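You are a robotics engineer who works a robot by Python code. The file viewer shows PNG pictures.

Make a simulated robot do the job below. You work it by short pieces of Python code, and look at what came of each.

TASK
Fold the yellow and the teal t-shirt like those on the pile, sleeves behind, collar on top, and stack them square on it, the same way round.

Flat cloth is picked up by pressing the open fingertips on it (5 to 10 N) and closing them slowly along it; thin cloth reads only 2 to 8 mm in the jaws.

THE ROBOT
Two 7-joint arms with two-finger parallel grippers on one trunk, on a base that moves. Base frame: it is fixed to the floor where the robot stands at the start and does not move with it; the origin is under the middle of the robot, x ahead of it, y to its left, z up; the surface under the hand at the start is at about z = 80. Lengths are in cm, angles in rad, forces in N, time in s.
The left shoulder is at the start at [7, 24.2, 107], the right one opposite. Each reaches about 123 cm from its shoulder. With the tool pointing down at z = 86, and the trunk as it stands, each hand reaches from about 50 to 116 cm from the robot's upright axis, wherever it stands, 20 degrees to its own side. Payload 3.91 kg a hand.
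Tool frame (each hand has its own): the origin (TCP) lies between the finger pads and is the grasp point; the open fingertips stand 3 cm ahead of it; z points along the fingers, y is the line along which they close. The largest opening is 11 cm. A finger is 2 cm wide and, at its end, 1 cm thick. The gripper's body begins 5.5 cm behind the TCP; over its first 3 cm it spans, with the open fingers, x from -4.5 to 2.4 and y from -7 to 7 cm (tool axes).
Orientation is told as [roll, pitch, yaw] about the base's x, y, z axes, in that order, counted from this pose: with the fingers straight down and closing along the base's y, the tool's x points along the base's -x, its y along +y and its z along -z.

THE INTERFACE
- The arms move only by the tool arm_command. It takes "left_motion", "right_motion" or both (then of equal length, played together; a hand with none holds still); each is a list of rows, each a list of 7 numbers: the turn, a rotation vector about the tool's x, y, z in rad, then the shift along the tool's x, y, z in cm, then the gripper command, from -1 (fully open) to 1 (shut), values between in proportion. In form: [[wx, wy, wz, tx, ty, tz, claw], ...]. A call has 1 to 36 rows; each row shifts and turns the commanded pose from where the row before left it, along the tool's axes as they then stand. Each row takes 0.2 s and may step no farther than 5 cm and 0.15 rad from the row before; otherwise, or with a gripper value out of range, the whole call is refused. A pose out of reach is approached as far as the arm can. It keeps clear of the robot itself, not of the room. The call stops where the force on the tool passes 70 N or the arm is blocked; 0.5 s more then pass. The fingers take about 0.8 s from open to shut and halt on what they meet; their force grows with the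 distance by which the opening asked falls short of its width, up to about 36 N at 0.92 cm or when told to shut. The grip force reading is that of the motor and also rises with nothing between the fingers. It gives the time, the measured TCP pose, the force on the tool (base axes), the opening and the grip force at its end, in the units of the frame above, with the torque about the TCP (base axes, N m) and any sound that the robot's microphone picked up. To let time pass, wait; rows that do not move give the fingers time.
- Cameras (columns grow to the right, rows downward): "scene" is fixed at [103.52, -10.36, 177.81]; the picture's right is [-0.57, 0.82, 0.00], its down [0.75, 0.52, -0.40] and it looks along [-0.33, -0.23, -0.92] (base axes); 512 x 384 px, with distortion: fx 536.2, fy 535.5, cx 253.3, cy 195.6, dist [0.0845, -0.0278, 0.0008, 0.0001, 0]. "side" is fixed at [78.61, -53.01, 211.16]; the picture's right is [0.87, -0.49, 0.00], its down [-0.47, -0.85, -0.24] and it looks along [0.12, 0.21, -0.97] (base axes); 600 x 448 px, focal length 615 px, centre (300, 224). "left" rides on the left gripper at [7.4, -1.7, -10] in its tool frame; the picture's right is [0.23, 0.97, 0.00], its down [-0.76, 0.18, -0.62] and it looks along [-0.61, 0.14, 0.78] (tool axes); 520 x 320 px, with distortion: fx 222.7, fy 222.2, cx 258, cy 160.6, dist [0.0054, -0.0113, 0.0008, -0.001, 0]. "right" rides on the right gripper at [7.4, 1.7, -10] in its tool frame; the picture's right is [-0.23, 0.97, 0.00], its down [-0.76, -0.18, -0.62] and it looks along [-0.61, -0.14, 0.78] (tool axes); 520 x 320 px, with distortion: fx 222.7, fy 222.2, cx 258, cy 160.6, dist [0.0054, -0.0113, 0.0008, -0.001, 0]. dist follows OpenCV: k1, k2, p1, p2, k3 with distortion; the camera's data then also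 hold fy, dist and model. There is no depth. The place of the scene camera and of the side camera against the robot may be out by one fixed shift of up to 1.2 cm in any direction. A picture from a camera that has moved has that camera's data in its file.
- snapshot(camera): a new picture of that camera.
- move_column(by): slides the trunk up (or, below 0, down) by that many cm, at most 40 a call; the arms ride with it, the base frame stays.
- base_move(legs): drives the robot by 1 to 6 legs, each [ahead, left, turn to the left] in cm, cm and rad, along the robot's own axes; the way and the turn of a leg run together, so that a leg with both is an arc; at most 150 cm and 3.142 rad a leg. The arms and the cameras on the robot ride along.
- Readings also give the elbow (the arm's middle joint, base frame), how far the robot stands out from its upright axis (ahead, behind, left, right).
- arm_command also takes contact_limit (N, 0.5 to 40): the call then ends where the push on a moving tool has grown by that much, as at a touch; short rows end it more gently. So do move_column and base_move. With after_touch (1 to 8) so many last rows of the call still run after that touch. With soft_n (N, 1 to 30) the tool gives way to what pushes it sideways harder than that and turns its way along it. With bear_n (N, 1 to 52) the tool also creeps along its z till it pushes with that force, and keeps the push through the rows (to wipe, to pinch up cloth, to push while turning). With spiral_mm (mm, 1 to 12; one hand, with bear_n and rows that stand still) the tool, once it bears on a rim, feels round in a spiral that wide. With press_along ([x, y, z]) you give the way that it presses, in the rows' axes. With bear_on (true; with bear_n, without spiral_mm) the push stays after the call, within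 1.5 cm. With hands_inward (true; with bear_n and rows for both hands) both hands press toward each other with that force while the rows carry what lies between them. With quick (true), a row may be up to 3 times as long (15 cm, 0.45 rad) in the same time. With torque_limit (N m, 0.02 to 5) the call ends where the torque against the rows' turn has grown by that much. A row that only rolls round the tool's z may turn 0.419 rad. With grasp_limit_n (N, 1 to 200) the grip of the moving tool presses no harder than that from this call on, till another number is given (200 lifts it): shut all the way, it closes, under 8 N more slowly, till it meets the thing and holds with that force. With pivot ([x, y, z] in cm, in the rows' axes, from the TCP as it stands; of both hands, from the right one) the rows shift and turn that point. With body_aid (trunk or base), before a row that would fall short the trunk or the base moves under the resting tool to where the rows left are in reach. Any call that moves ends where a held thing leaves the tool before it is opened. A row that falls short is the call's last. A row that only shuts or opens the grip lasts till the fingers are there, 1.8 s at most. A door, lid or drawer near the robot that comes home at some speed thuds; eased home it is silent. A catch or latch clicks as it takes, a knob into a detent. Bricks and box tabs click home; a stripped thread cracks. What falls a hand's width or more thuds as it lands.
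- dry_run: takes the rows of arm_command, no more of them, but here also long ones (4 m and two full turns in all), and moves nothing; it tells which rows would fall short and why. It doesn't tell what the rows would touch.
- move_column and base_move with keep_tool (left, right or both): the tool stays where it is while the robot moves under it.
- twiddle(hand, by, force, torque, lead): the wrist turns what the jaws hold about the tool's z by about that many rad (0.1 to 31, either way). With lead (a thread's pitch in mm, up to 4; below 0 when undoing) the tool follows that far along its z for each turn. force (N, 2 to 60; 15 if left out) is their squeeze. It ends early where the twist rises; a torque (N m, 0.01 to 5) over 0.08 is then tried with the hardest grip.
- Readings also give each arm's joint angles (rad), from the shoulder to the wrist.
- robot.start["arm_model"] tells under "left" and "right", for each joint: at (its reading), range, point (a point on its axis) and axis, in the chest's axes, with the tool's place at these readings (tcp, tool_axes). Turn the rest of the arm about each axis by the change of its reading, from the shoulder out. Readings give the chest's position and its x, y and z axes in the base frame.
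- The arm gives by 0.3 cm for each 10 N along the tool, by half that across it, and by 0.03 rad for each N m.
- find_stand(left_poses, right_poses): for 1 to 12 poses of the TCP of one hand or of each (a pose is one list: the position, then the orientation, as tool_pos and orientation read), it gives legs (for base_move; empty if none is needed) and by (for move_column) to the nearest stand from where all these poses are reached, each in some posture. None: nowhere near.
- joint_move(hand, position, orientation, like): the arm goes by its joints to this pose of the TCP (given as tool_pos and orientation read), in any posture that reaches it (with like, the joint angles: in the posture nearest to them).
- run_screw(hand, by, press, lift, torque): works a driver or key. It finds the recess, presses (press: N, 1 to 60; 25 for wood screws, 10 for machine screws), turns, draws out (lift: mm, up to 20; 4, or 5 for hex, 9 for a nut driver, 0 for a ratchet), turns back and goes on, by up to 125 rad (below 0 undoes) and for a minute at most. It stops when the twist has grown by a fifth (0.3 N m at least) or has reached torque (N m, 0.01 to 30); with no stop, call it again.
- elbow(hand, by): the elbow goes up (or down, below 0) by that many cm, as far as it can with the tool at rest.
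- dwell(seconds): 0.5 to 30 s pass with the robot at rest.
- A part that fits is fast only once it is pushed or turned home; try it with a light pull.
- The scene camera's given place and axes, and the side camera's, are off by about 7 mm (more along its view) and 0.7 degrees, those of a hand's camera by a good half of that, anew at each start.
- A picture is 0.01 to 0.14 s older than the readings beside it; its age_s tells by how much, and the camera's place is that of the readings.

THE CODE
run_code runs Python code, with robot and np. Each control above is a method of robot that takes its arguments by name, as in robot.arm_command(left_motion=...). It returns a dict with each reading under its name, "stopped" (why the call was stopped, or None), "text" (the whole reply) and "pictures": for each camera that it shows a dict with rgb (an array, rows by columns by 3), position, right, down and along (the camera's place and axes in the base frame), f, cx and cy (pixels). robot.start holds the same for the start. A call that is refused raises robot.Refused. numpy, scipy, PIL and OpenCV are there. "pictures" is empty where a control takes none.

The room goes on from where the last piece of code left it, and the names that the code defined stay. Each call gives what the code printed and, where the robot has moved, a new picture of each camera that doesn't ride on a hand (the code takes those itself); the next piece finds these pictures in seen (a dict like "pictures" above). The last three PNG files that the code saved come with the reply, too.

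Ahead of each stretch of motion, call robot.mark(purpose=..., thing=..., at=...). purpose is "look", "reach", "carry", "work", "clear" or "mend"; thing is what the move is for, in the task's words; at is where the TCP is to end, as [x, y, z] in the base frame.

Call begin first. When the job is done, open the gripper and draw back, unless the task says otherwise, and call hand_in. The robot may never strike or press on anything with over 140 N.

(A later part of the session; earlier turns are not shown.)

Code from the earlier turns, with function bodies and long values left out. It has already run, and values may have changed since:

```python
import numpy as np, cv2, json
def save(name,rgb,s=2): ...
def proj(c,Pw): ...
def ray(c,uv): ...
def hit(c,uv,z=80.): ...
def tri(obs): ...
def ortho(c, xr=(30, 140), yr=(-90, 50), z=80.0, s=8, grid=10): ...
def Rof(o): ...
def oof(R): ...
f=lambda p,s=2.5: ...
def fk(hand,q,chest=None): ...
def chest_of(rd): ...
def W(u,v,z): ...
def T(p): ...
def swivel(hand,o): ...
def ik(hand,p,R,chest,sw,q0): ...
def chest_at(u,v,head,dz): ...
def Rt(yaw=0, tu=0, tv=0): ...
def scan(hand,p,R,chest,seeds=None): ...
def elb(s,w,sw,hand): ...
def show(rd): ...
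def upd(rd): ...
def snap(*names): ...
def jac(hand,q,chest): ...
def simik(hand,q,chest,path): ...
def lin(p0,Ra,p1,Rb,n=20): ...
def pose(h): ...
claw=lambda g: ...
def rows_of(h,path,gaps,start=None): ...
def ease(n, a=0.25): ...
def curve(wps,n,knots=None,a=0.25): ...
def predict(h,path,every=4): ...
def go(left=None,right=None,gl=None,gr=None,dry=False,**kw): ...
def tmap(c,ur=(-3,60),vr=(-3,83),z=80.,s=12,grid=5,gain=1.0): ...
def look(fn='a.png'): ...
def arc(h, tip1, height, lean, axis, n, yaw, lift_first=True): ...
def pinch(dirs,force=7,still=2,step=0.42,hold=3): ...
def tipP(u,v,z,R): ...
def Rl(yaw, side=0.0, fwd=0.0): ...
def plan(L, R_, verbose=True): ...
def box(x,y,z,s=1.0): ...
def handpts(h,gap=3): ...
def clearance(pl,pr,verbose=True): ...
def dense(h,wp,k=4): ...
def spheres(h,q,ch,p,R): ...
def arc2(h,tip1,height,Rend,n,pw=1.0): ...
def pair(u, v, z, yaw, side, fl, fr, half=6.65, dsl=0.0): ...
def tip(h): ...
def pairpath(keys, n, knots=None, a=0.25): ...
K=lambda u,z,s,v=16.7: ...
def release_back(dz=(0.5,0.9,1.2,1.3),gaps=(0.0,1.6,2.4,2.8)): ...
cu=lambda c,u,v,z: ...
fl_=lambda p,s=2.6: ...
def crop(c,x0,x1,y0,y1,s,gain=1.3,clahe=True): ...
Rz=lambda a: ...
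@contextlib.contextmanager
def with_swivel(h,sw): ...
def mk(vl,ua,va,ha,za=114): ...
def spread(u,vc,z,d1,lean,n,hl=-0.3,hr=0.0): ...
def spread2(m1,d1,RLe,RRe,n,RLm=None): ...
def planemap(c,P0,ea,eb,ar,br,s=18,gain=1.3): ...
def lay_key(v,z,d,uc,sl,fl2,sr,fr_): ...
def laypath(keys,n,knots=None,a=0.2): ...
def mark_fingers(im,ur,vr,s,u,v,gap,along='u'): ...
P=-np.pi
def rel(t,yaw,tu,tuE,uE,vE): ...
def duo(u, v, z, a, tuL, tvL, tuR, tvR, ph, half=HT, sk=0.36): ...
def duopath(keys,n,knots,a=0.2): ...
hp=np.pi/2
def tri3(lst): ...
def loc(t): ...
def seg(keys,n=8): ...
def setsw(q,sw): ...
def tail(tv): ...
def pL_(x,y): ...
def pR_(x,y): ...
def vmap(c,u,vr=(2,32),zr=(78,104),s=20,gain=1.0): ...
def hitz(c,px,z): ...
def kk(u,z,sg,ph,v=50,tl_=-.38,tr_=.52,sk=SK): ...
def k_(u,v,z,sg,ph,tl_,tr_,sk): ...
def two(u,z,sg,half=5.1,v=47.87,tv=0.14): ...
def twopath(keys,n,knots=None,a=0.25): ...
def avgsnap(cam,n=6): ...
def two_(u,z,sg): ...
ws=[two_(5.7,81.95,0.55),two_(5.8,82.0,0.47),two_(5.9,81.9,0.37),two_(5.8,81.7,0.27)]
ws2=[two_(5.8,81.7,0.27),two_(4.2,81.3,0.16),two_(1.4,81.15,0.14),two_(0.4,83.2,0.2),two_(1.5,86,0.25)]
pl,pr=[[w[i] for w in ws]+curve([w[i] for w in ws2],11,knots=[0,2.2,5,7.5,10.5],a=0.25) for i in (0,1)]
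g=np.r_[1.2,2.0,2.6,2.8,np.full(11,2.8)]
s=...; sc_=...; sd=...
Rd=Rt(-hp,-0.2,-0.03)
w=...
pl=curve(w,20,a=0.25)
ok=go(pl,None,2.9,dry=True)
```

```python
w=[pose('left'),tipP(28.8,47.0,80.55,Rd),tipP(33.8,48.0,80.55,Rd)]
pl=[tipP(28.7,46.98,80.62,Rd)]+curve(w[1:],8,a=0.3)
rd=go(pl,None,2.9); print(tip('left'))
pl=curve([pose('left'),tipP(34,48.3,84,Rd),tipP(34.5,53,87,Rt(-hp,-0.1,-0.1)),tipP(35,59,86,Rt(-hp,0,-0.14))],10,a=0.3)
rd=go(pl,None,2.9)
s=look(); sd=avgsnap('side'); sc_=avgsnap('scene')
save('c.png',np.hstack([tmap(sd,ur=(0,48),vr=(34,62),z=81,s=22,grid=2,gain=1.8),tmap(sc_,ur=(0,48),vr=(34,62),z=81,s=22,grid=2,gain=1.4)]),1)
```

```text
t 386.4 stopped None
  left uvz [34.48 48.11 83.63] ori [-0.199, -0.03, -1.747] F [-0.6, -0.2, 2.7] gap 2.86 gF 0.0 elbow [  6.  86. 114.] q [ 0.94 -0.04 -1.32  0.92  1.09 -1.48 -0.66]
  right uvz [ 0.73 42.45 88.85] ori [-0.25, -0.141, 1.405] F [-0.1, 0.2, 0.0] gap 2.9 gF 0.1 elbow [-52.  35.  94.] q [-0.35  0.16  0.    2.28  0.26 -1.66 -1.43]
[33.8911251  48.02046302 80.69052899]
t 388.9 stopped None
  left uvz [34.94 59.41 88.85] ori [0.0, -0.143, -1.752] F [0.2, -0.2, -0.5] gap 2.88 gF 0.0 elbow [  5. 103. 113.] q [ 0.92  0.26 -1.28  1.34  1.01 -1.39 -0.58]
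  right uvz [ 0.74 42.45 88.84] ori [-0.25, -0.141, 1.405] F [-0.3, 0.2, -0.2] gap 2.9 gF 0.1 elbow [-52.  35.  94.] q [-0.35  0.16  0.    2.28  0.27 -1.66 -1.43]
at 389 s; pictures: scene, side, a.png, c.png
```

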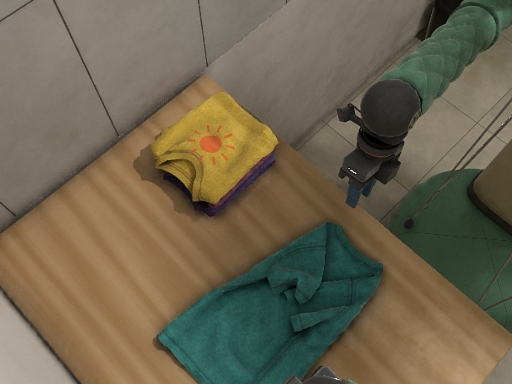

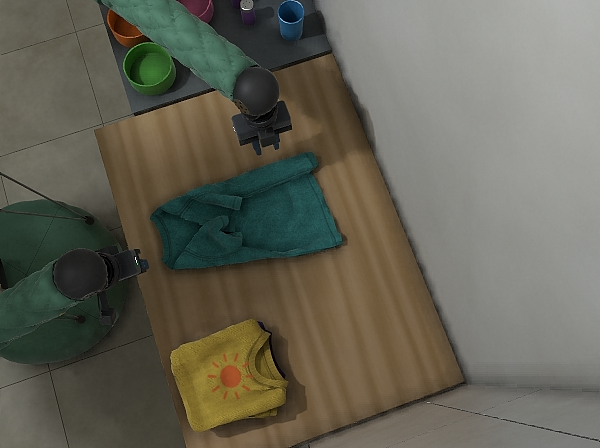

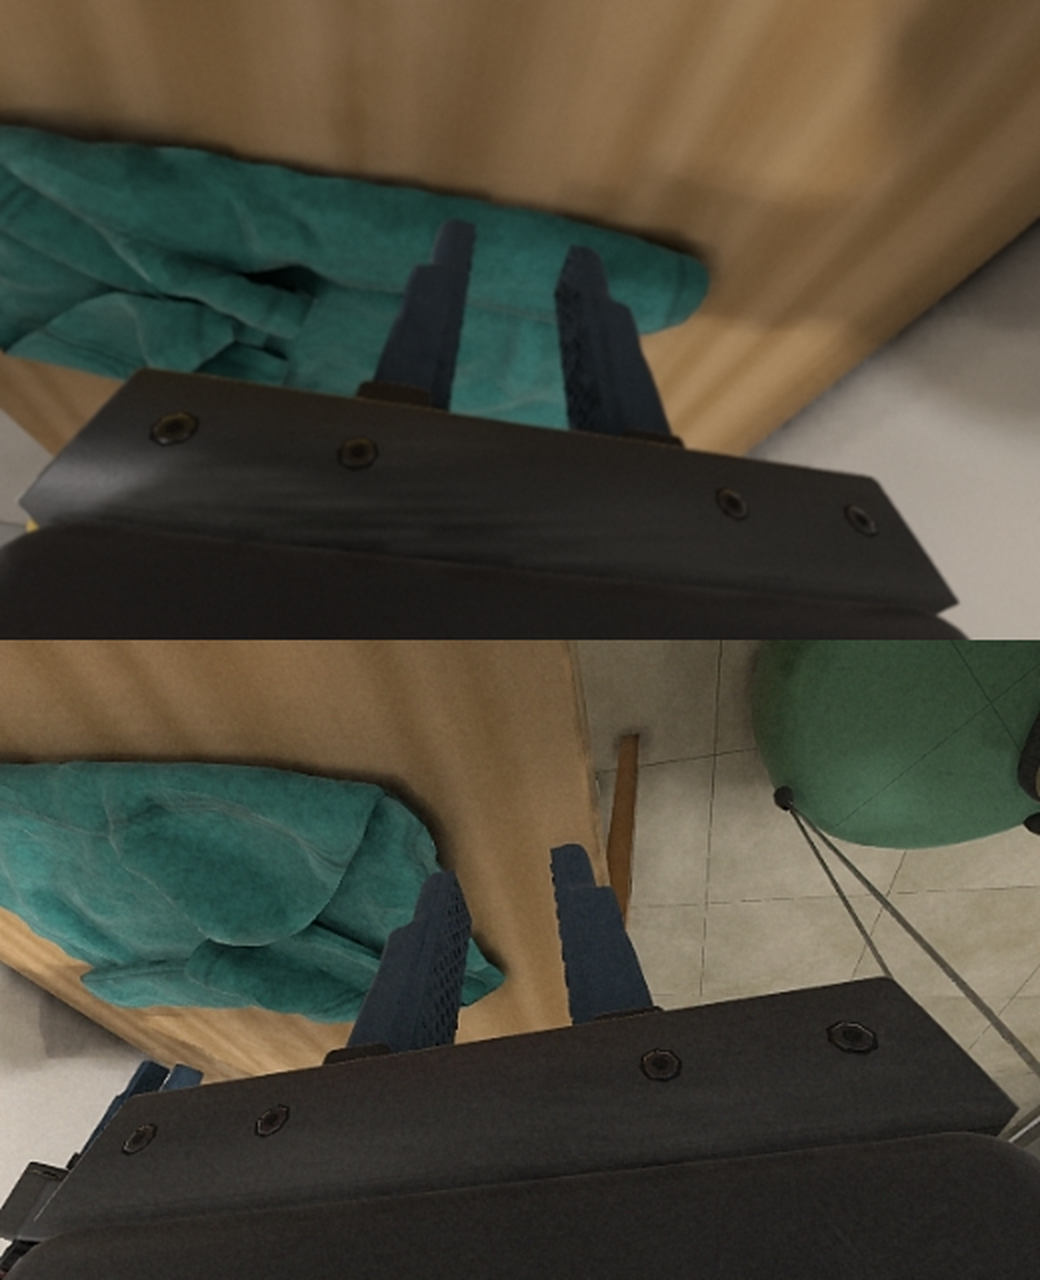

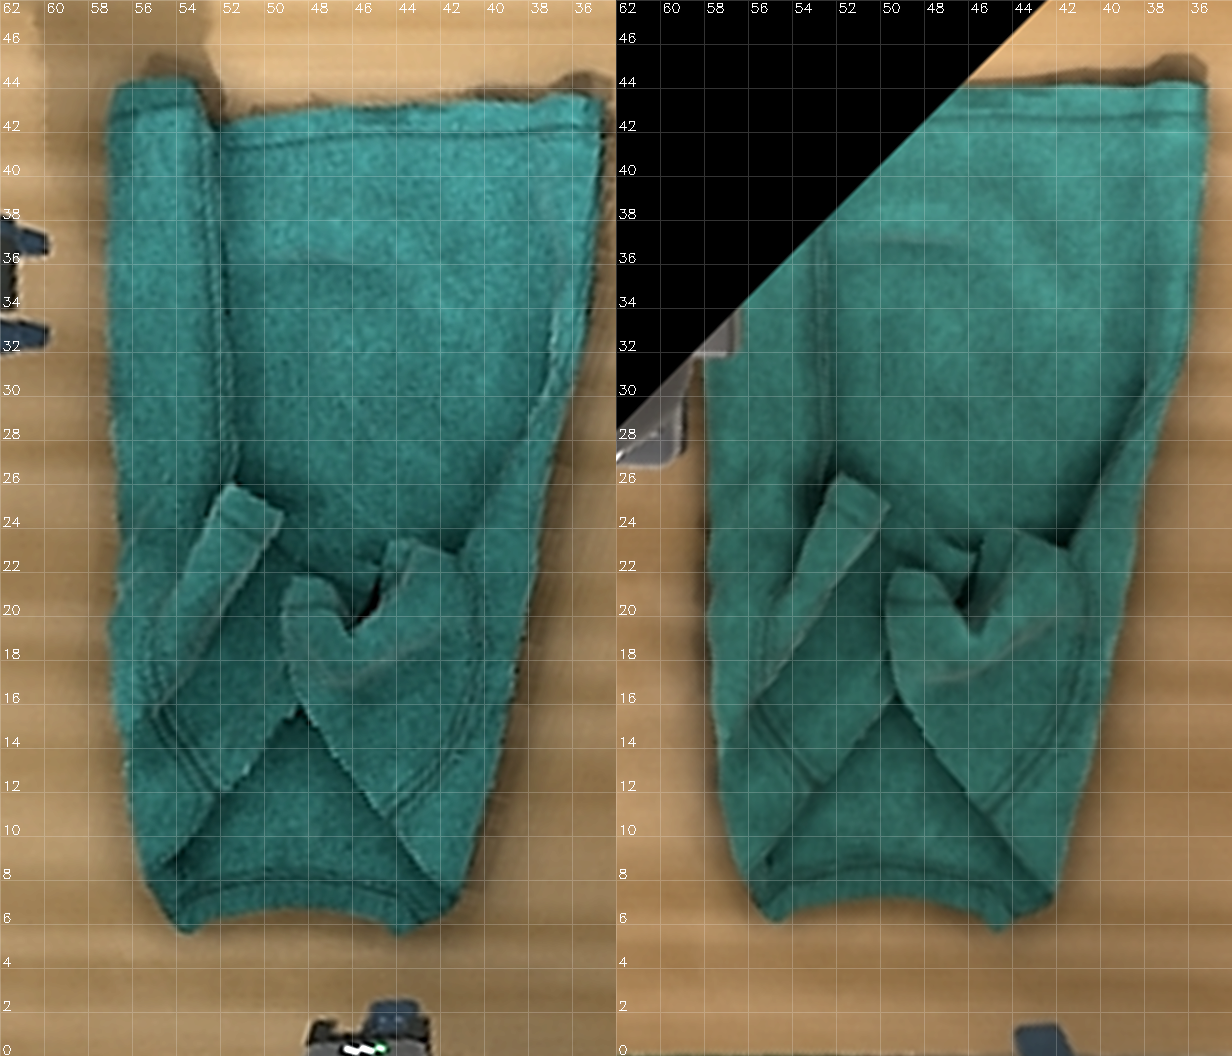

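```python
def px_of(c,u,v,z): return proj(c,W(u,v,z))[0]
def from_map(c,x,y,ur,vr,z,sc): return px_of(c,ur[1]-y/sc,vr[1]-x/sc,z)
ur=(0,48); vr=(34,62)
for nm,a,b in(('collar tip R',(400,933),(997-616,933)),('collar tip L',(188,933),(777-616,921)),('hem corner R',(603,98),(1206-616,85)),('cuff upper corner',(308,575),(915-616,568)),('cuff V',(353,630),(973-616,632)),('lower corner',(400,540),(998-616,528)),('armpit',(458,555),(1070-616,548)),('left roll tip',(233,483),(840-616,473)),('left roll tip2',(282,513),(888-616,505)),('shoulder pt',(385,815),(987-616,805))):
    t,r=tri3([(sd,from_map(sd,*a,ur,vr,81,22)),(sc_,from_map(sc_,*b,ur,vr,81,22))]); print(nm,t.round(1),r)
Lc,Rc=s['left'],s['right']
def draw(c,pts,box,k=5):
    im=cv2.resize(np.clip(np.asarray(c['rgb']).astype(float)*1.6,0,255).astype(np.uint8)[box[1]:box[3],box[0]:box[2]],None,fx=k,fy=k,interpolation=cv2.INTER_CUBIC)
    for (u,v),col in pts:
        for z in (81,82,83,84,85):
            p=(px_of(c,u,v,z)+0.5-np.array(box[:2]))*k; cv2.circle(im,tuple(int(x) for x in p),3,col,-1); cv2.putText(im,str(z-80),(int(p[0])+4,int(p[1])),0,0.4,col,1)
    return im
pts=[((21.9,48.3),(255,60,60)),((17.3,47),(255,255,0)),((25.3,50.4),(255,255,255))]
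save('b.png',np.vstack([draw(Lc,pts,(0,100,220,200)),draw(Rc,pts,(0,70,220,200))]),1)
```

```text
collar tip R [ 5.1 44.4 79.3] [0.21, 0.21]
collar tip L [ 5.  54.5 77.8] [0.09, 0.09]
hem corner R [44.  34.8 79.3] [0.2, 0.2]
cuff upper corner [21.9 48.3 79.8] [0.05, 0.05]
cuff V [19.4 45.8 81.5] [0.0, 0.0]
lower corner [23.5 44.4 78.7] [0.08, 0.08]
armpit [22.9 41.3 80.3] [0.11, 0.11]
left roll tip [26.2 51.8 79.6] [0.12, 0.12]
left roll tip2 [24.7 49.5 79.6] [0.07, 0.07]
shoulder pt [10.8 44.9 79.2] [0.05, 0.05]
at 389 s; pictures: b.png
```

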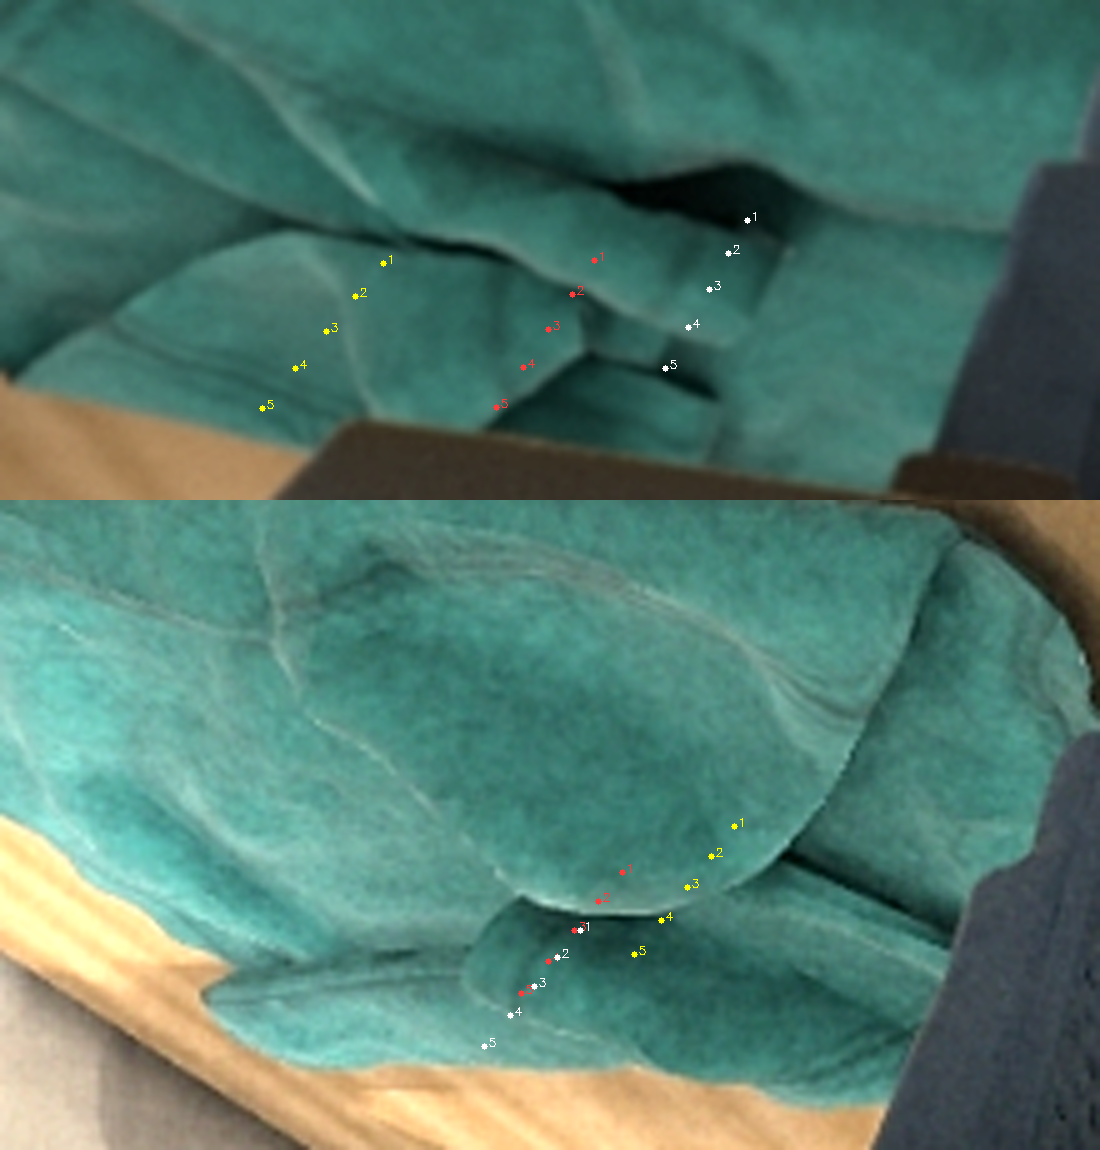

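```python
Rs=Rt(P,0,0)
pl=curve([pose('left'),tipP(27,54,87.3,Rt(-hp-0.8,0,-0.06)),tipP(20.7,48.2,85.5,Rs)],16,a=0.25)
ok=go(pl,None,4.0,dry=True); c=clearance(pl,None)
if ok and c[:,0].min()>3:
    robot.mark(purpose='mend',thing='teal t-shirt, right sleeve',at=list(map(float,W(20.7,48.2,84.5))))
    rd=go(pl,None,np.linspace(2.9,4.0,16))
    s=snap('left','right')
    A=tmap(s['left'],ur=(10,30),vr=(38,58),z=82.3,s=28,grid=2,gain=1.5); mark_fingers(A,(10,30),(38,58),28,20.7,48.2,4.0,'v')
    save('c.png',A,1); save('a.png',np.clip(np.vstack([s['left']['rgb'],s['right']['rgb']]).astype(float)*1.3,0,255),2)
```

```text
left rows 16 max step 1.45 0.12
left elbow end [  9.  96. 118.] min v 96.0 min z 113.7 q end [ 1.04  0.14 -1.62  1.49  1.06 -1.42 -1.74] margin [1.92 0.54 0.95 1.01 1.8  0.57 1.26] err 0.0
every row is in reach
clear: arms 10.0 (row 15), right wall 30.1 (row 0), back wall 15.7, above table 7.3
t 392.5 stopped None
  left uvz [20.68 48.22 88.53] ori [0.0, 0.0, 2.963] F [-0.1, -0.1, 0.3] gap 3.89 gF 0.1 elbow [  9.  96. 118.] q [ 1.05  0.14 -1.63  1.49  1.05 -1.41 -1.73]
  right uvz [ 0.74 42.48 88.86] ori [-0.25, -0.141, 1.405] F [-0.3, 0.2, -0.2] gap 2.9 gF 0.1 elbow [-52.  35.  94.] q [-0.35  0.16  0.    2.28  0.26 -1.66 -1.43]
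at 392 s; pictures: scene, side, c.png, a.png
```

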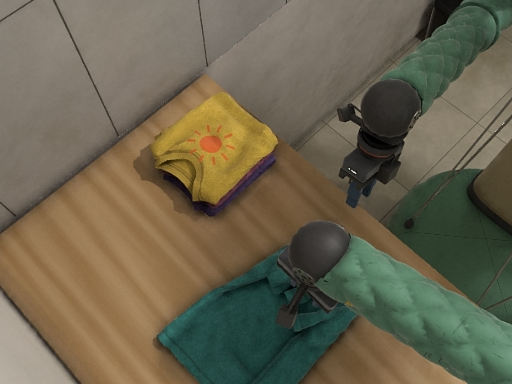

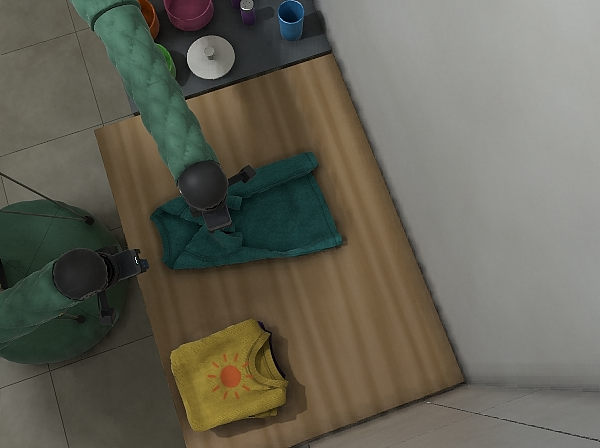

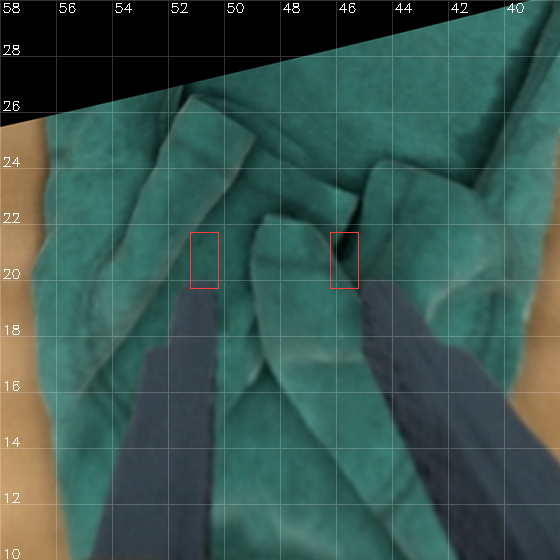

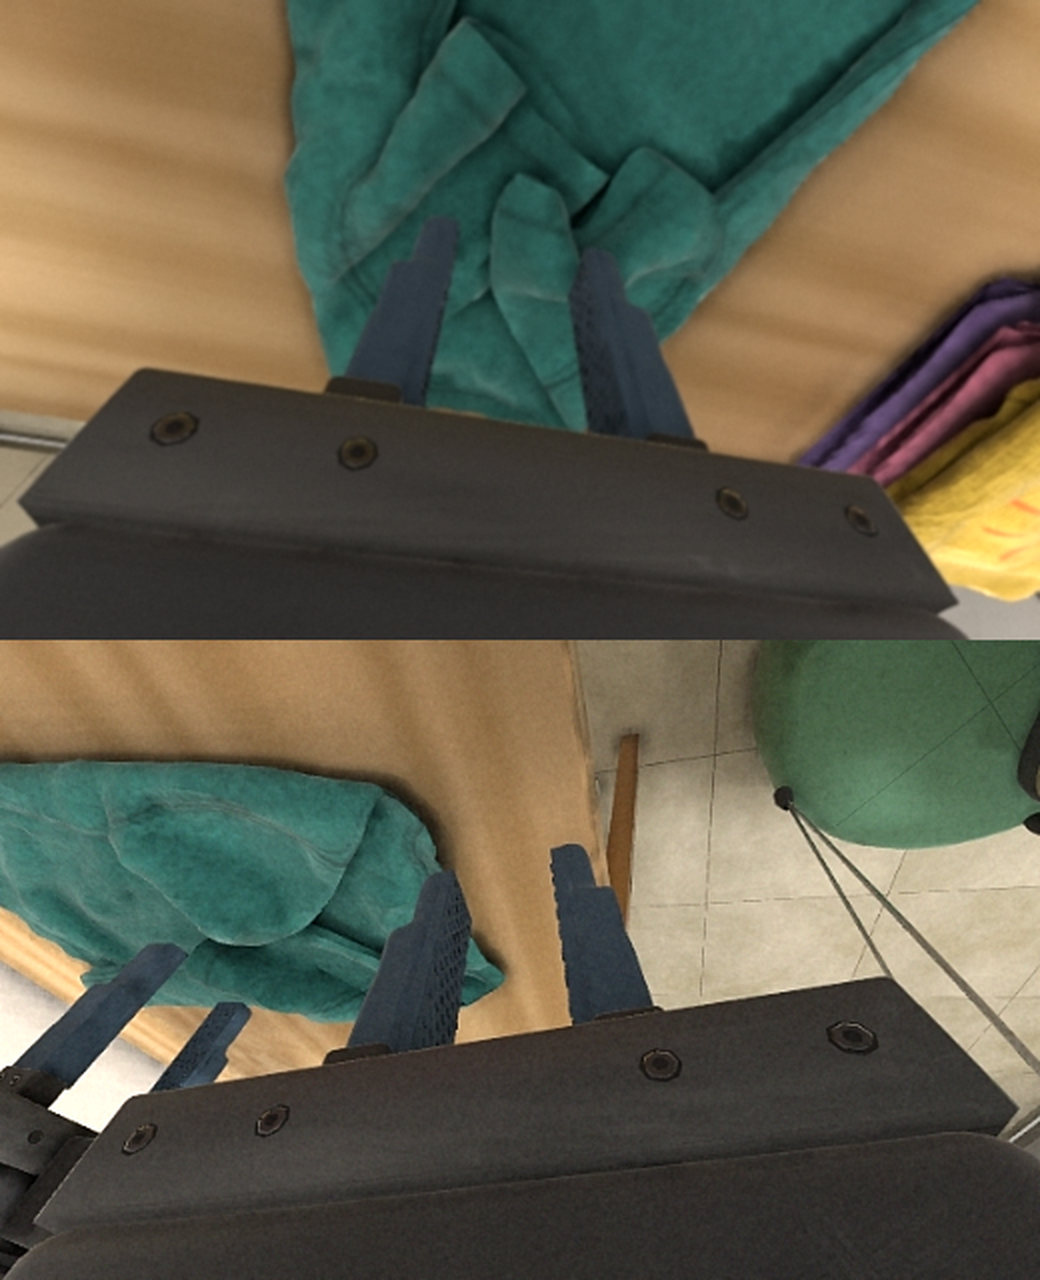

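```python
pl=curve([pose('left'),tipP(21.0,47.7,81.3,Rs)],7,a=0.35); e=pl[-1]
pl+= [e]*7; g=np.r_[np.full(7,3.9),3.0,2.1,1.2,0.4,0,0,0]
rd=go(pl,None,g)
s=snap('left','right'); save('a.png',np.clip(np.vstack([s['left']['rgb'],s['right']['rgb']]).astype(float)*1.3,0,255),2)
```

```text
t 396.8 stopped None
  left uvz [21.   47.68 84.27] ori [0.002, 0.0, 2.962] F [0.0, -0.3, 1.1] gap 0.29 gF 35.9 elbow [  8.  95. 116.] q [ 1.01  0.12 -1.65  1.42  1.03 -1.36 -1.76]
  right uvz [ 0.73 42.45 88.84] ori [-0.25, -0.141, 1.405] F [-0.2, 0.1, -0.2] gap 2.9 gF 0.0 elbow [-52.  35.  94.] q [-0.35  0.16  0.    2.28  0.27 -1.66 -1.43]
at 397 s; pictures: scene, side, a.png
```

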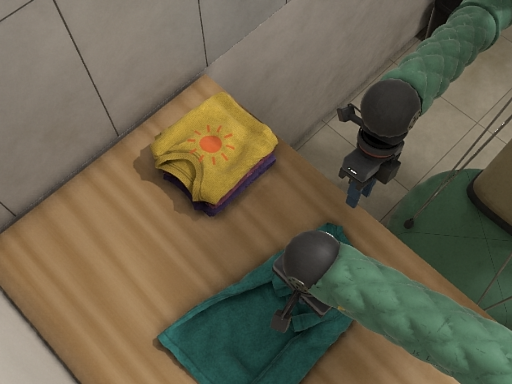

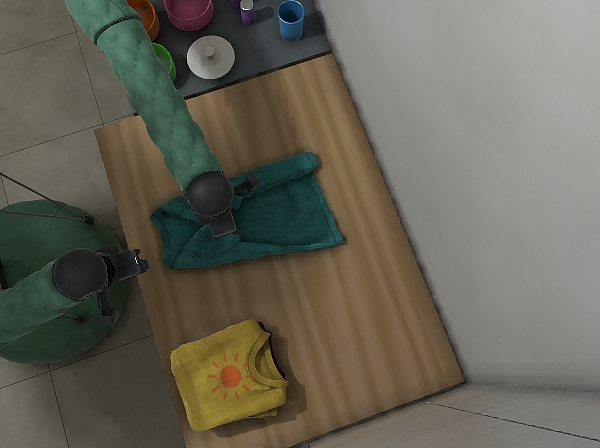

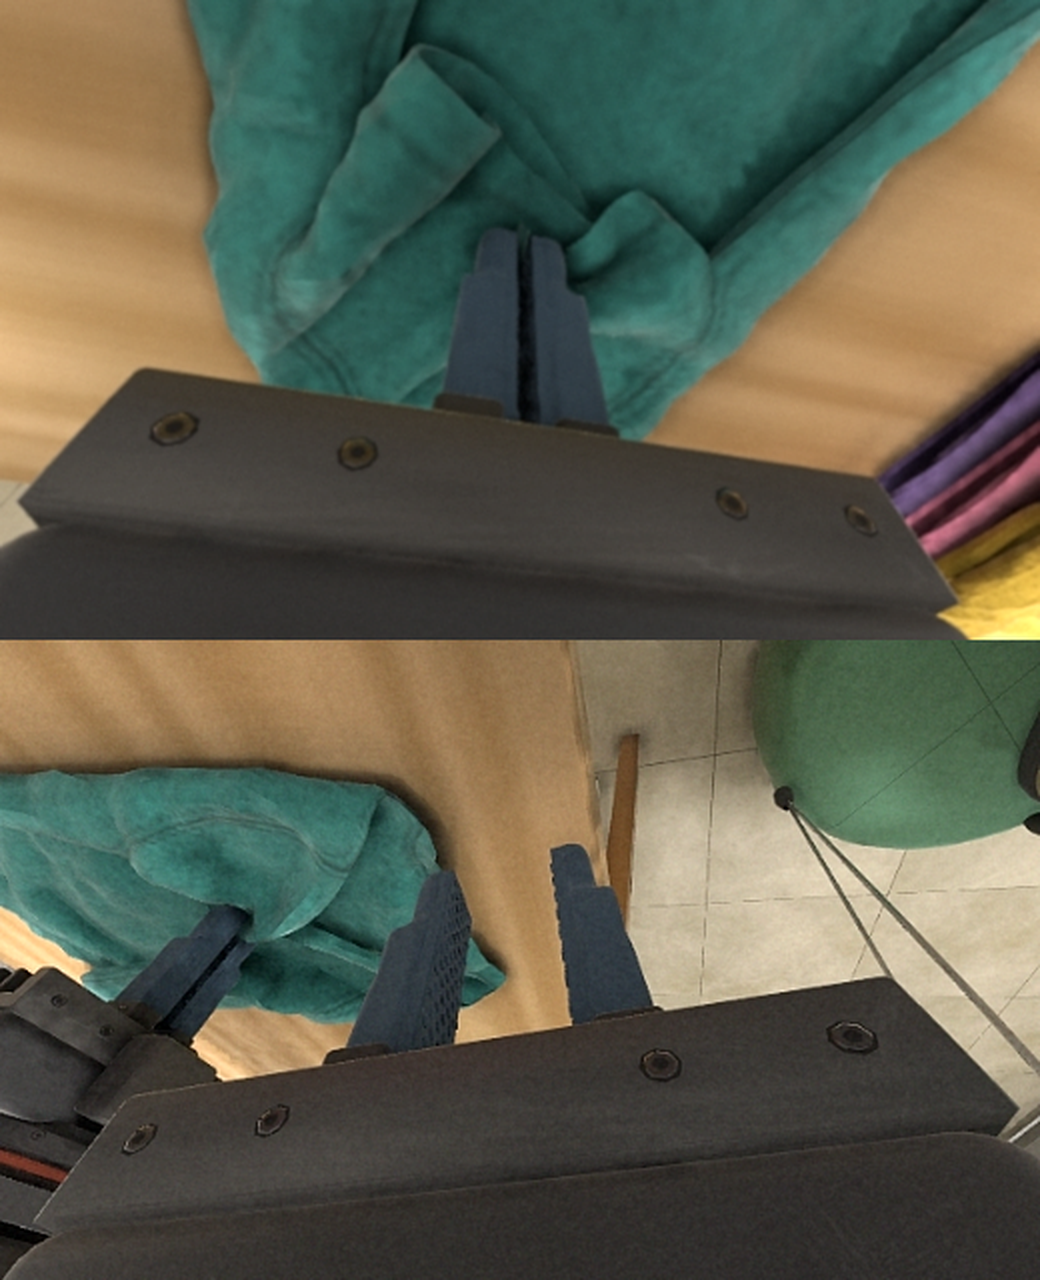

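```python
Re=Rt(P+0.65,-0.1,-0.3)
pl=curve([pose('left'),tipP(20.3,48.6,83.2,Rt(P+0.15,-0.03,-0.08)),tipP(18.2,51.2,83.6,Rt(P+0.47,-0.07,-0.22)),tipP(17.0,52.4,82.7,Re)],11,a=0.3)
ok=go(pl,None,0,dry=True); c=clearance(pl,None)
if ok and c[:,0].min()>3:
    robot.mark(purpose='mend',thing='teal t-shirt, right sleeve',at=list(map(float,pl[-1][0])))
    rd=go(pl,None,0)
    s=snap('left','right'); save('a.png',np.clip(np.vstack([s['left']['rgb'],s['right']['rgb']]).astype(float)*1.3,0,255),2)
    sd=avgsnap('side',3); sc_=avgsnap('scene',3)
    save('c.png',np.hstack([tmap(sd,ur=(2,48),vr=(32,60),z=81,s=22,grid=2,gain=1.8),tmap(sc_,ur=(2,48),vr=(32,60),z=81,s=22,grid=2,gain=1.4)]),1)
```

```text
left rows 11 max step 0.98 0.084
left elbow end [  1. 105. 111.] min v 94.9 min z 110.7 q end [ 0.84  0.32 -1.44  1.62  1.08 -1.23 -1.26] margin [1.96 0.52 0.93 0.9  1.79 0.65 1.24] err 0.0
every row is in reach
clear: arms 10.5 (row 4), right wall 30.0 (row 0), back wall 26.5, above table 7.1
t 399.5 stopped None
  left uvz [17.34 53.35 85.61] ori [0.18, -0.257, -2.697] F [0.3, -0.5, -0.7] gap 0.29 gF 35.9 elbow [  2. 106. 111.] q [ 0.85  0.32 -1.45  1.62  1.07 -1.23 -1.25]
  right uvz [ 0.74 42.46 88.85] ori [-0.25, -0.141, 1.405] F [-0.1, 0.3, -0.1] gap 2.9 gF 0.1 elbow [-52.  35.  93.] q [-0.35  0.16  0.    2.28  0.27 -1.66 -1.43]
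at 400 s; pictures: scene, side, a.png, c.png
```

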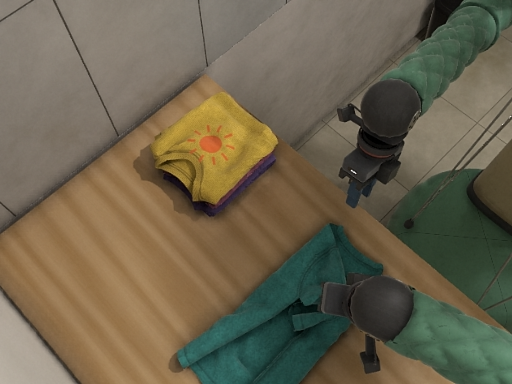

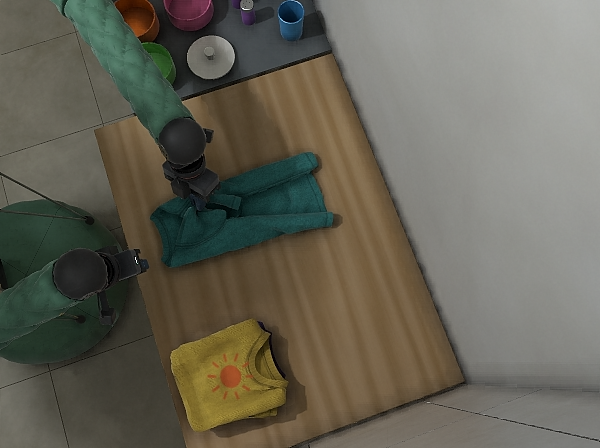

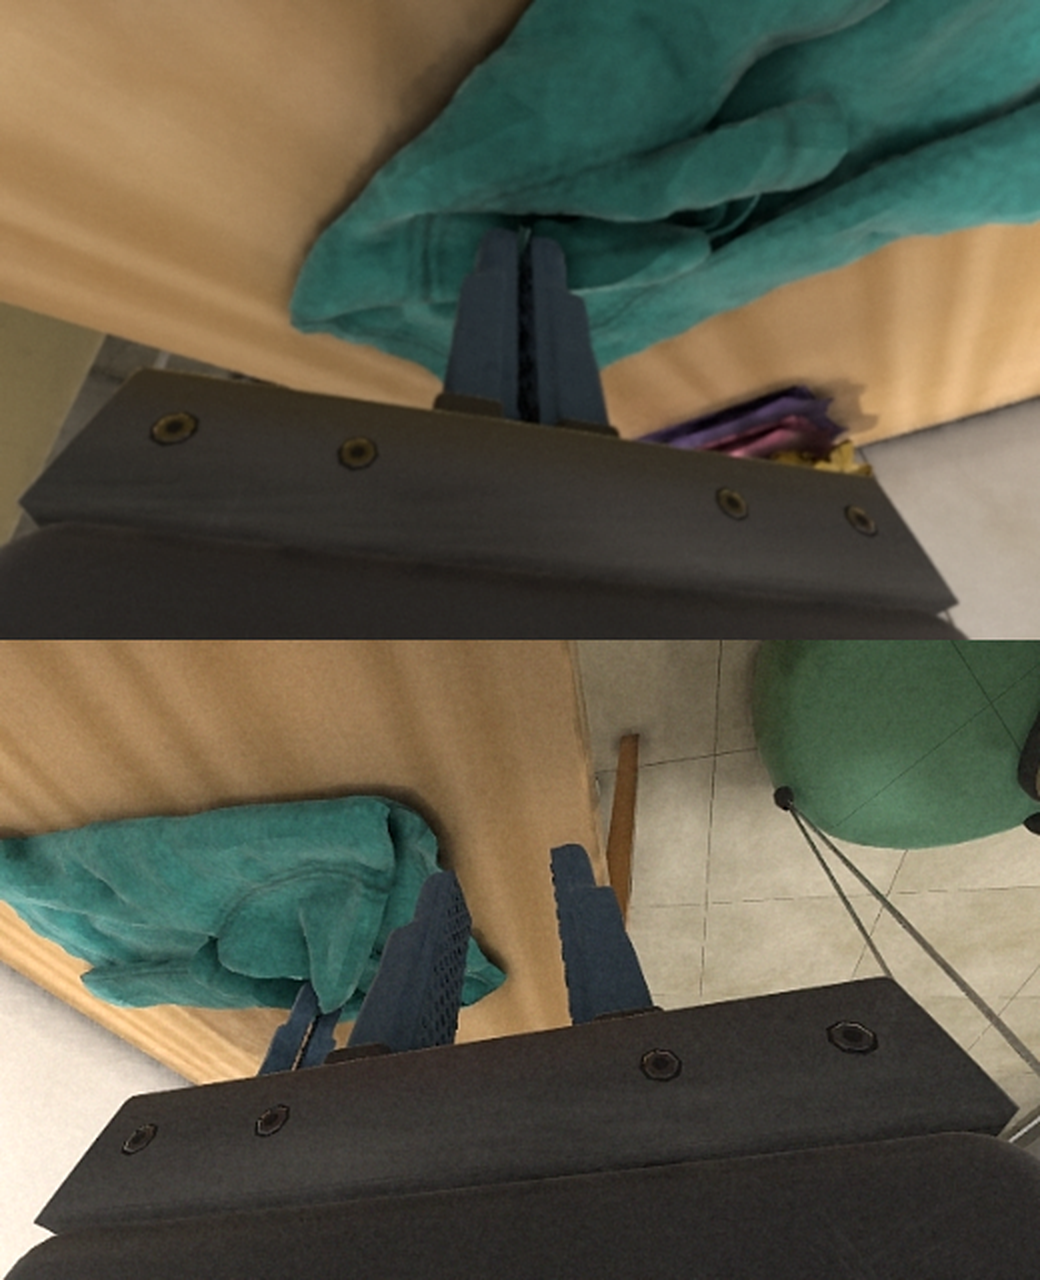

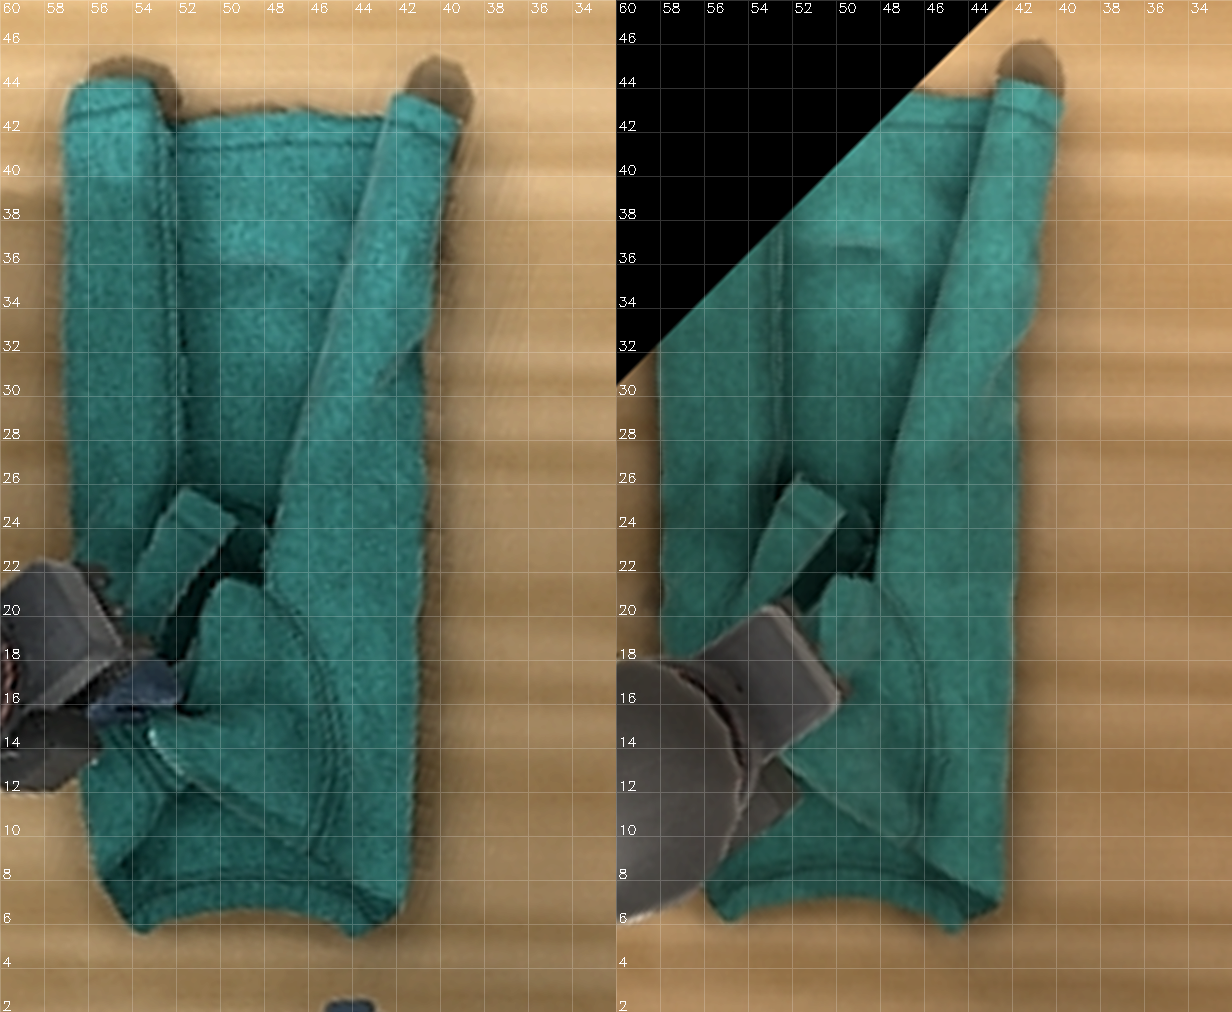

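```python
RL3=Rt(-hp,0,-0.08); RR3=Rt(hp,0,0.08)
pl=[tipP(17.0,52.1,82.5,Re),tipP(17.0,51.7,82.3,Re),tipP(17,51.6,82.3,Re),tipP(17,51.6,82.4,Re),tipP(17,51.7,82.6,Re)]
pl+=curve([pl[-1],tipP(17,52.8,86,Rt(P+0.72,-0.1,-0.28)),tipP(28,55.5,88.5,Rt(P+1.2,-0.04,-0.15)),tipP(41,56.3,85.8,RL3)],20,a=0.25)
pr0=pose('right')
pr=[pr0]*5+curve([pr0,tipP(8,40,88.3,Rt(hp,0.25,0.14)),tipP(25,38.8,88.5,Rt(hp,0.2,0.1)),tipP(41,39.8,85.8,RR3)],20,a=0.22)
gl=np.r_[0,0,1.2,2.2,2.6,np.full(8,2.6),np.full(12,3.4)]; gr=np.r_[np.full(13,2.9),np.full(12,3.4)]
ok=go(pl,pr,gl,gr,dry=True); c=clearance(pl,pr)
if ok and c[:,0].min()>3:
    robot.mark(purpose='reach',thing='teal t-shirt, hem corners',at=list(map(float,pl[-1][0])))
    rd=go(pl,pr,gl,gr)
    s=look(); sd=avgsnap('side',3); sc_=avgsnap('scene',3)
    ur=(30,50); vr=(36,60); ims=[]
    for h in('left','right'):
        A=tmap(s[h],ur=ur,vr=vr,z=80.6,s=24,grid=2,gain=1.3); mark_fingers(A,ur,vr,24,41,55,3.4); mark_fingers(A,ur,vr,24,41,42.5,3.4); ims.append(A)
    save('c.png',np.vstack([np.hstack(ims),np.hstack([tmap(sd,ur=(2,32),vr=vr,z=81,s=24,grid=2,gain=1.8),tmap(sc_,ur=(2,32),vr=vr,z=81,s=24,grid=2,gain=1.4)])]),1)
```

```text
left rows 25 max step 2.09 0.071
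left elbow end [  8.  95. 116.] min v 95.0 min z 110.7 q end [ 0.99  0.12 -1.3   1.08  1.03 -1.39 -0.67] margin [1.98 0.52 1.12 0.84 1.77 0.58 1.75] err 0.0
right rows 25 max step 2.52 0.029
right elbow end [ -9.  35. 100.] min v 32.8 min z 91.7 q end [ 0.5   0.16 -0.11  1.32  0.28 -1.81 -1.48] margin [0.81 0.56 2.46 0.23 2.54 0.18 1.52] err 0.0
every row is in reach
clear: arms 8.1 (row 10), right wall 27.9 (row 14), back wall 9.5, above table 5.6
t 405.3 stopped None
  left uvz [41.01 56.49 88.78] ori [0.002, -0.079, -1.754] F [-0.2, 0.1, 0.2] gap 3.39 gF 0.1 elbow [  8.  96. 116.] q [ 0.98  0.13 -1.3   1.12  1.01 -1.4  -0.65]
  right uvz [41.04 39.77 88.9 ] ori [-0.002, -0.075, 1.4] F [0.0, 0.4, -0.2] gap 3.41 gF 0.0 elbow [ -9.  35. 100.] q [ 0.49  0.16 -0.11  1.36  0.28 -1.81 -1.48]
at 405 s; pictures: scene, side, a.png, c.png
```

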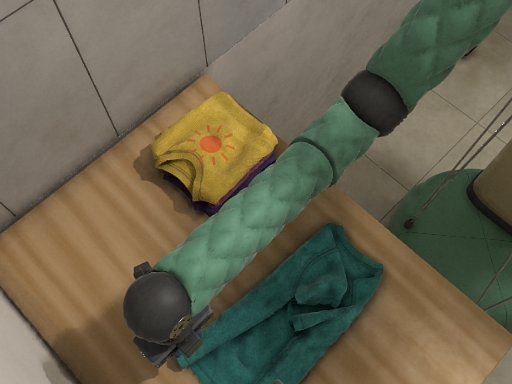

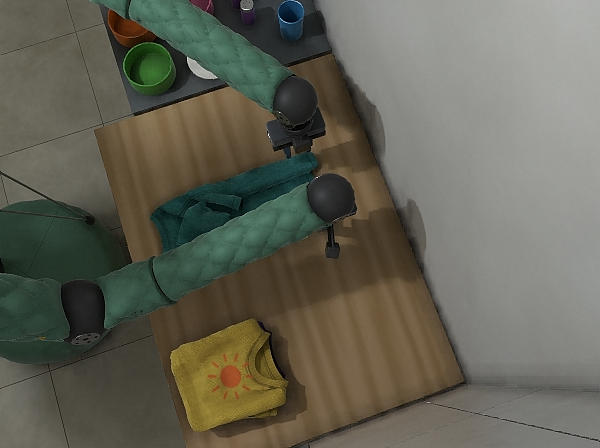

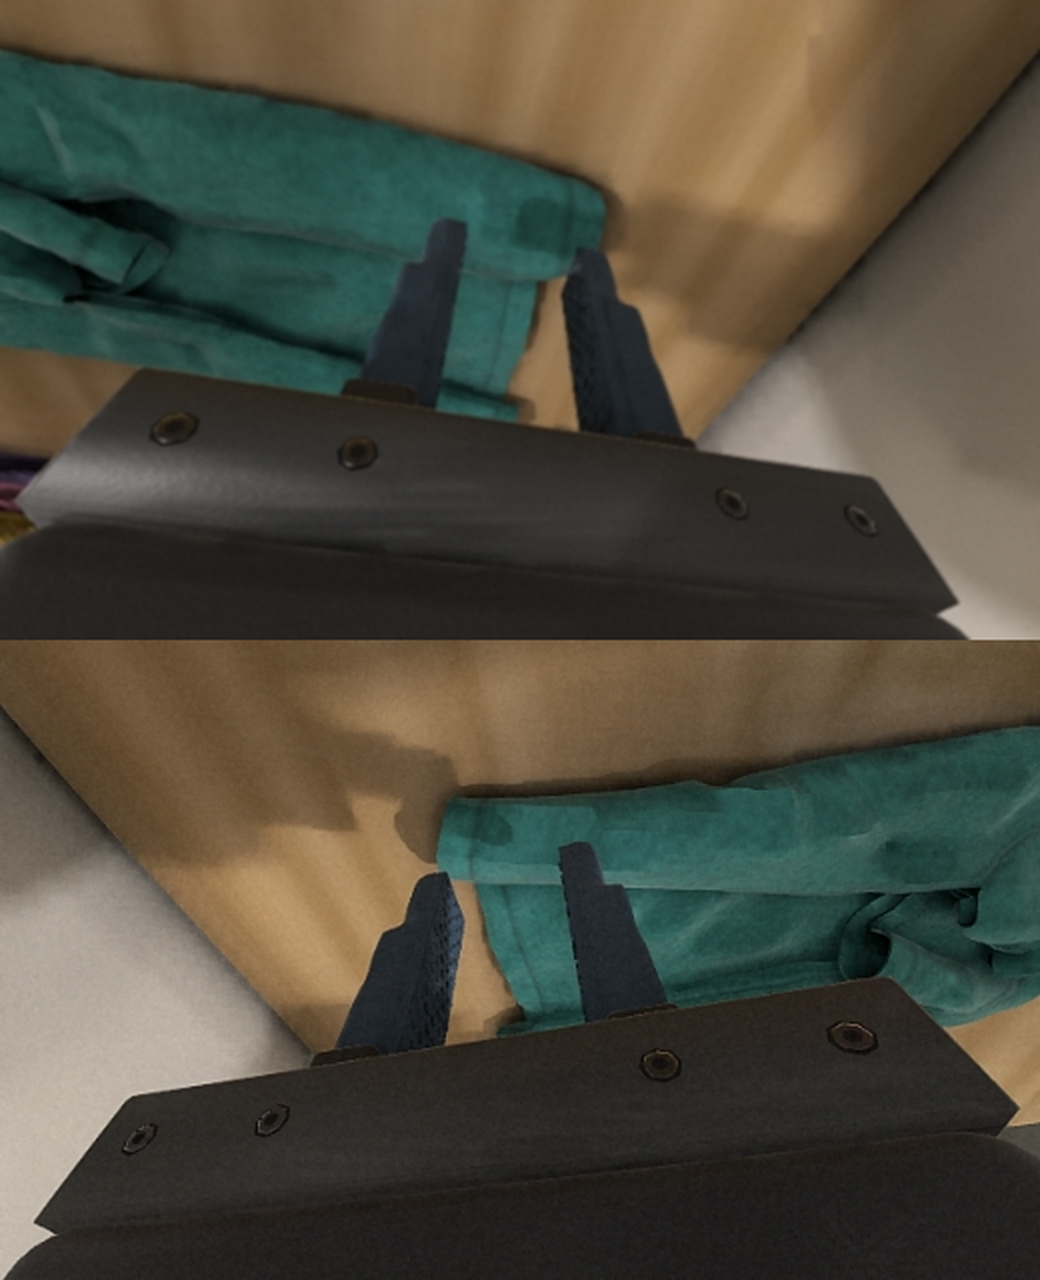

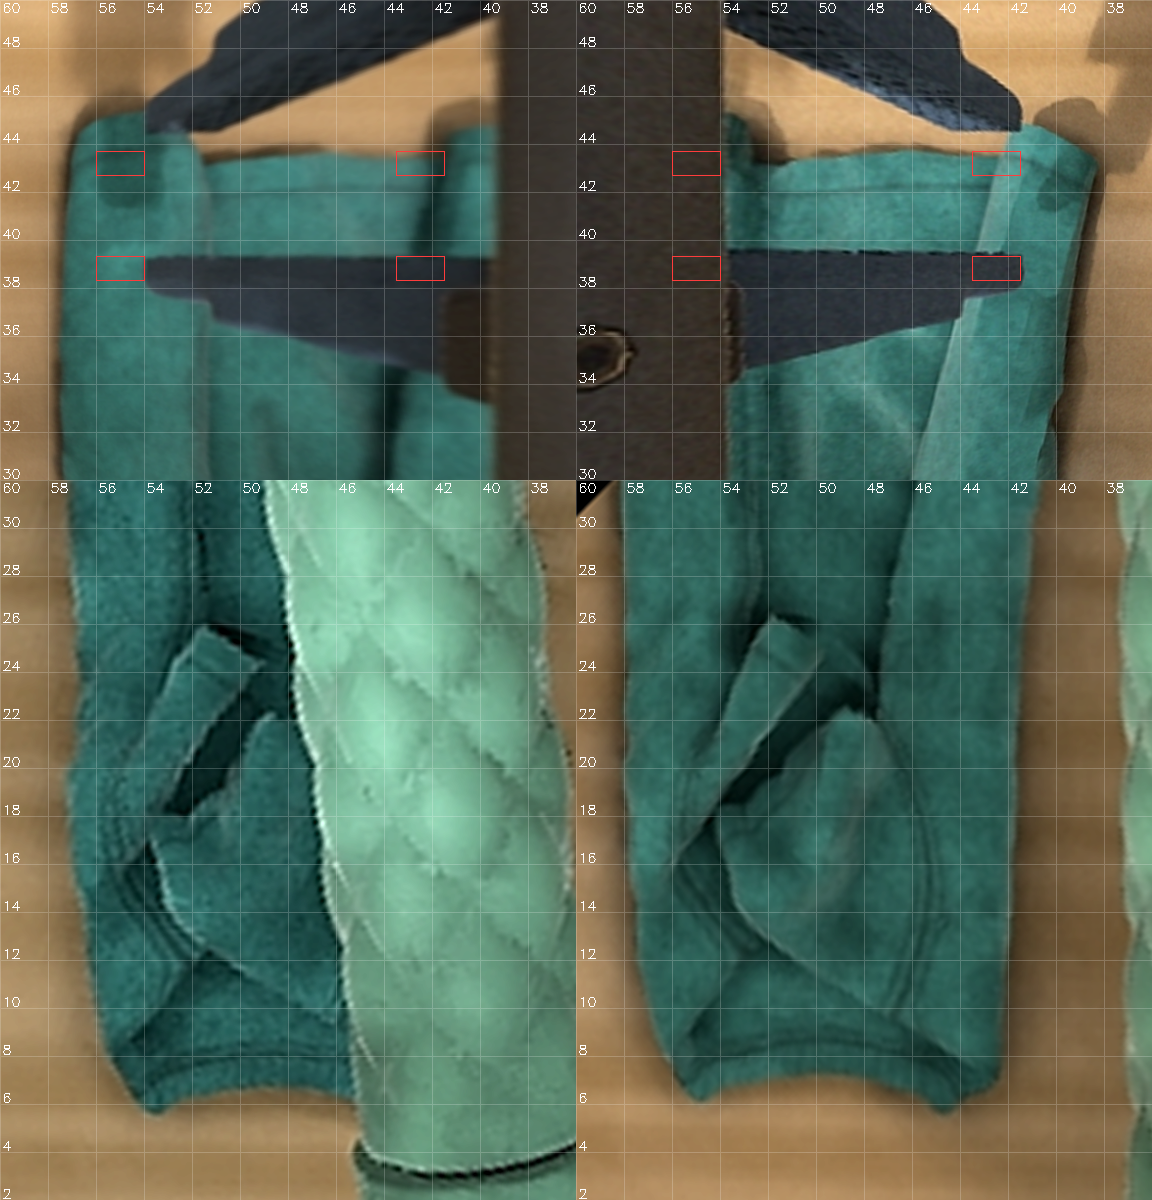

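```python
pl=curve([pose('left'),tipP(41.25,55.9,83.0,RL3),tipP(41.25,55.0,81.6,RL3),tipP(41.25,54.8,81.0,RL3)],10,knots=[0,2.8,5.2,6.3],a=0.3)
pr=curve([pose('right'),tipP(41.35,39.9,83.3,RR3),tipP(41.35,42.1,81.8,RR3),tipP(41.35,42.5,81.0,RR3)],10,knots=[0,2.5,5.2,6.3],a=0.3)
ok=go(pl,pr,3.4,3.4,dry=True); c=clearance(pl,pr)
if ok and c[:,0].min()>3:
    robot.mark(purpose='reach',thing='teal t-shirt, hem corners',at=list(map(float,pl[-1][0])))
    rd=go(pl,pr,3.4,3.4)
    s=look()
```

```text
left rows 10 max step 0.82 0.001
left elbow end [  7.  92. 115.] min v 92.3 min z 114.6 q end [ 0.96  0.07 -1.31  0.99  1.   -1.34 -0.7 ] margin [1.98 0.47 1.26 0.95 1.84 0.61 2.31] err 0.0
right rows 10 max step 0.93 0.003
right elbow end [-9. 37. 99.] min v 35.2 min z 99.1 q end [ 0.49  0.13 -0.13  1.27  0.26 -1.73 -1.47] margin [1.64 0.53 2.44 1.17 2.59 0.19 1.52] err 0.0
every row is in reach
clear: arms 4.7 (row 9), right wall 29.3 (row 3), back wall 9.1, above table 9.3
t 407.6 stopped None
  left uvz [41.29 55.05 84.02] ori [-0.005, -0.084, -1.745] F [-0.2, -0.4, 0.6] gap 3.39 gF 0.1 elbow [  7.  93. 114.] q [ 0.96  0.07 -1.3   0.99  1.   -1.33 -0.7 ]
  right uvz [41.38 42.22 84.1 ] ori [-0.003, -0.08, 1.388] F [0.1, 0.5, 0.4] gap 3.41 gF 0.0 elbow [-9. 37. 99.] q [ 0.48  0.13 -0.12  1.28  0.25 -1.72 -1.47]
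at 408 s; pictures: scene, side, a.png
```

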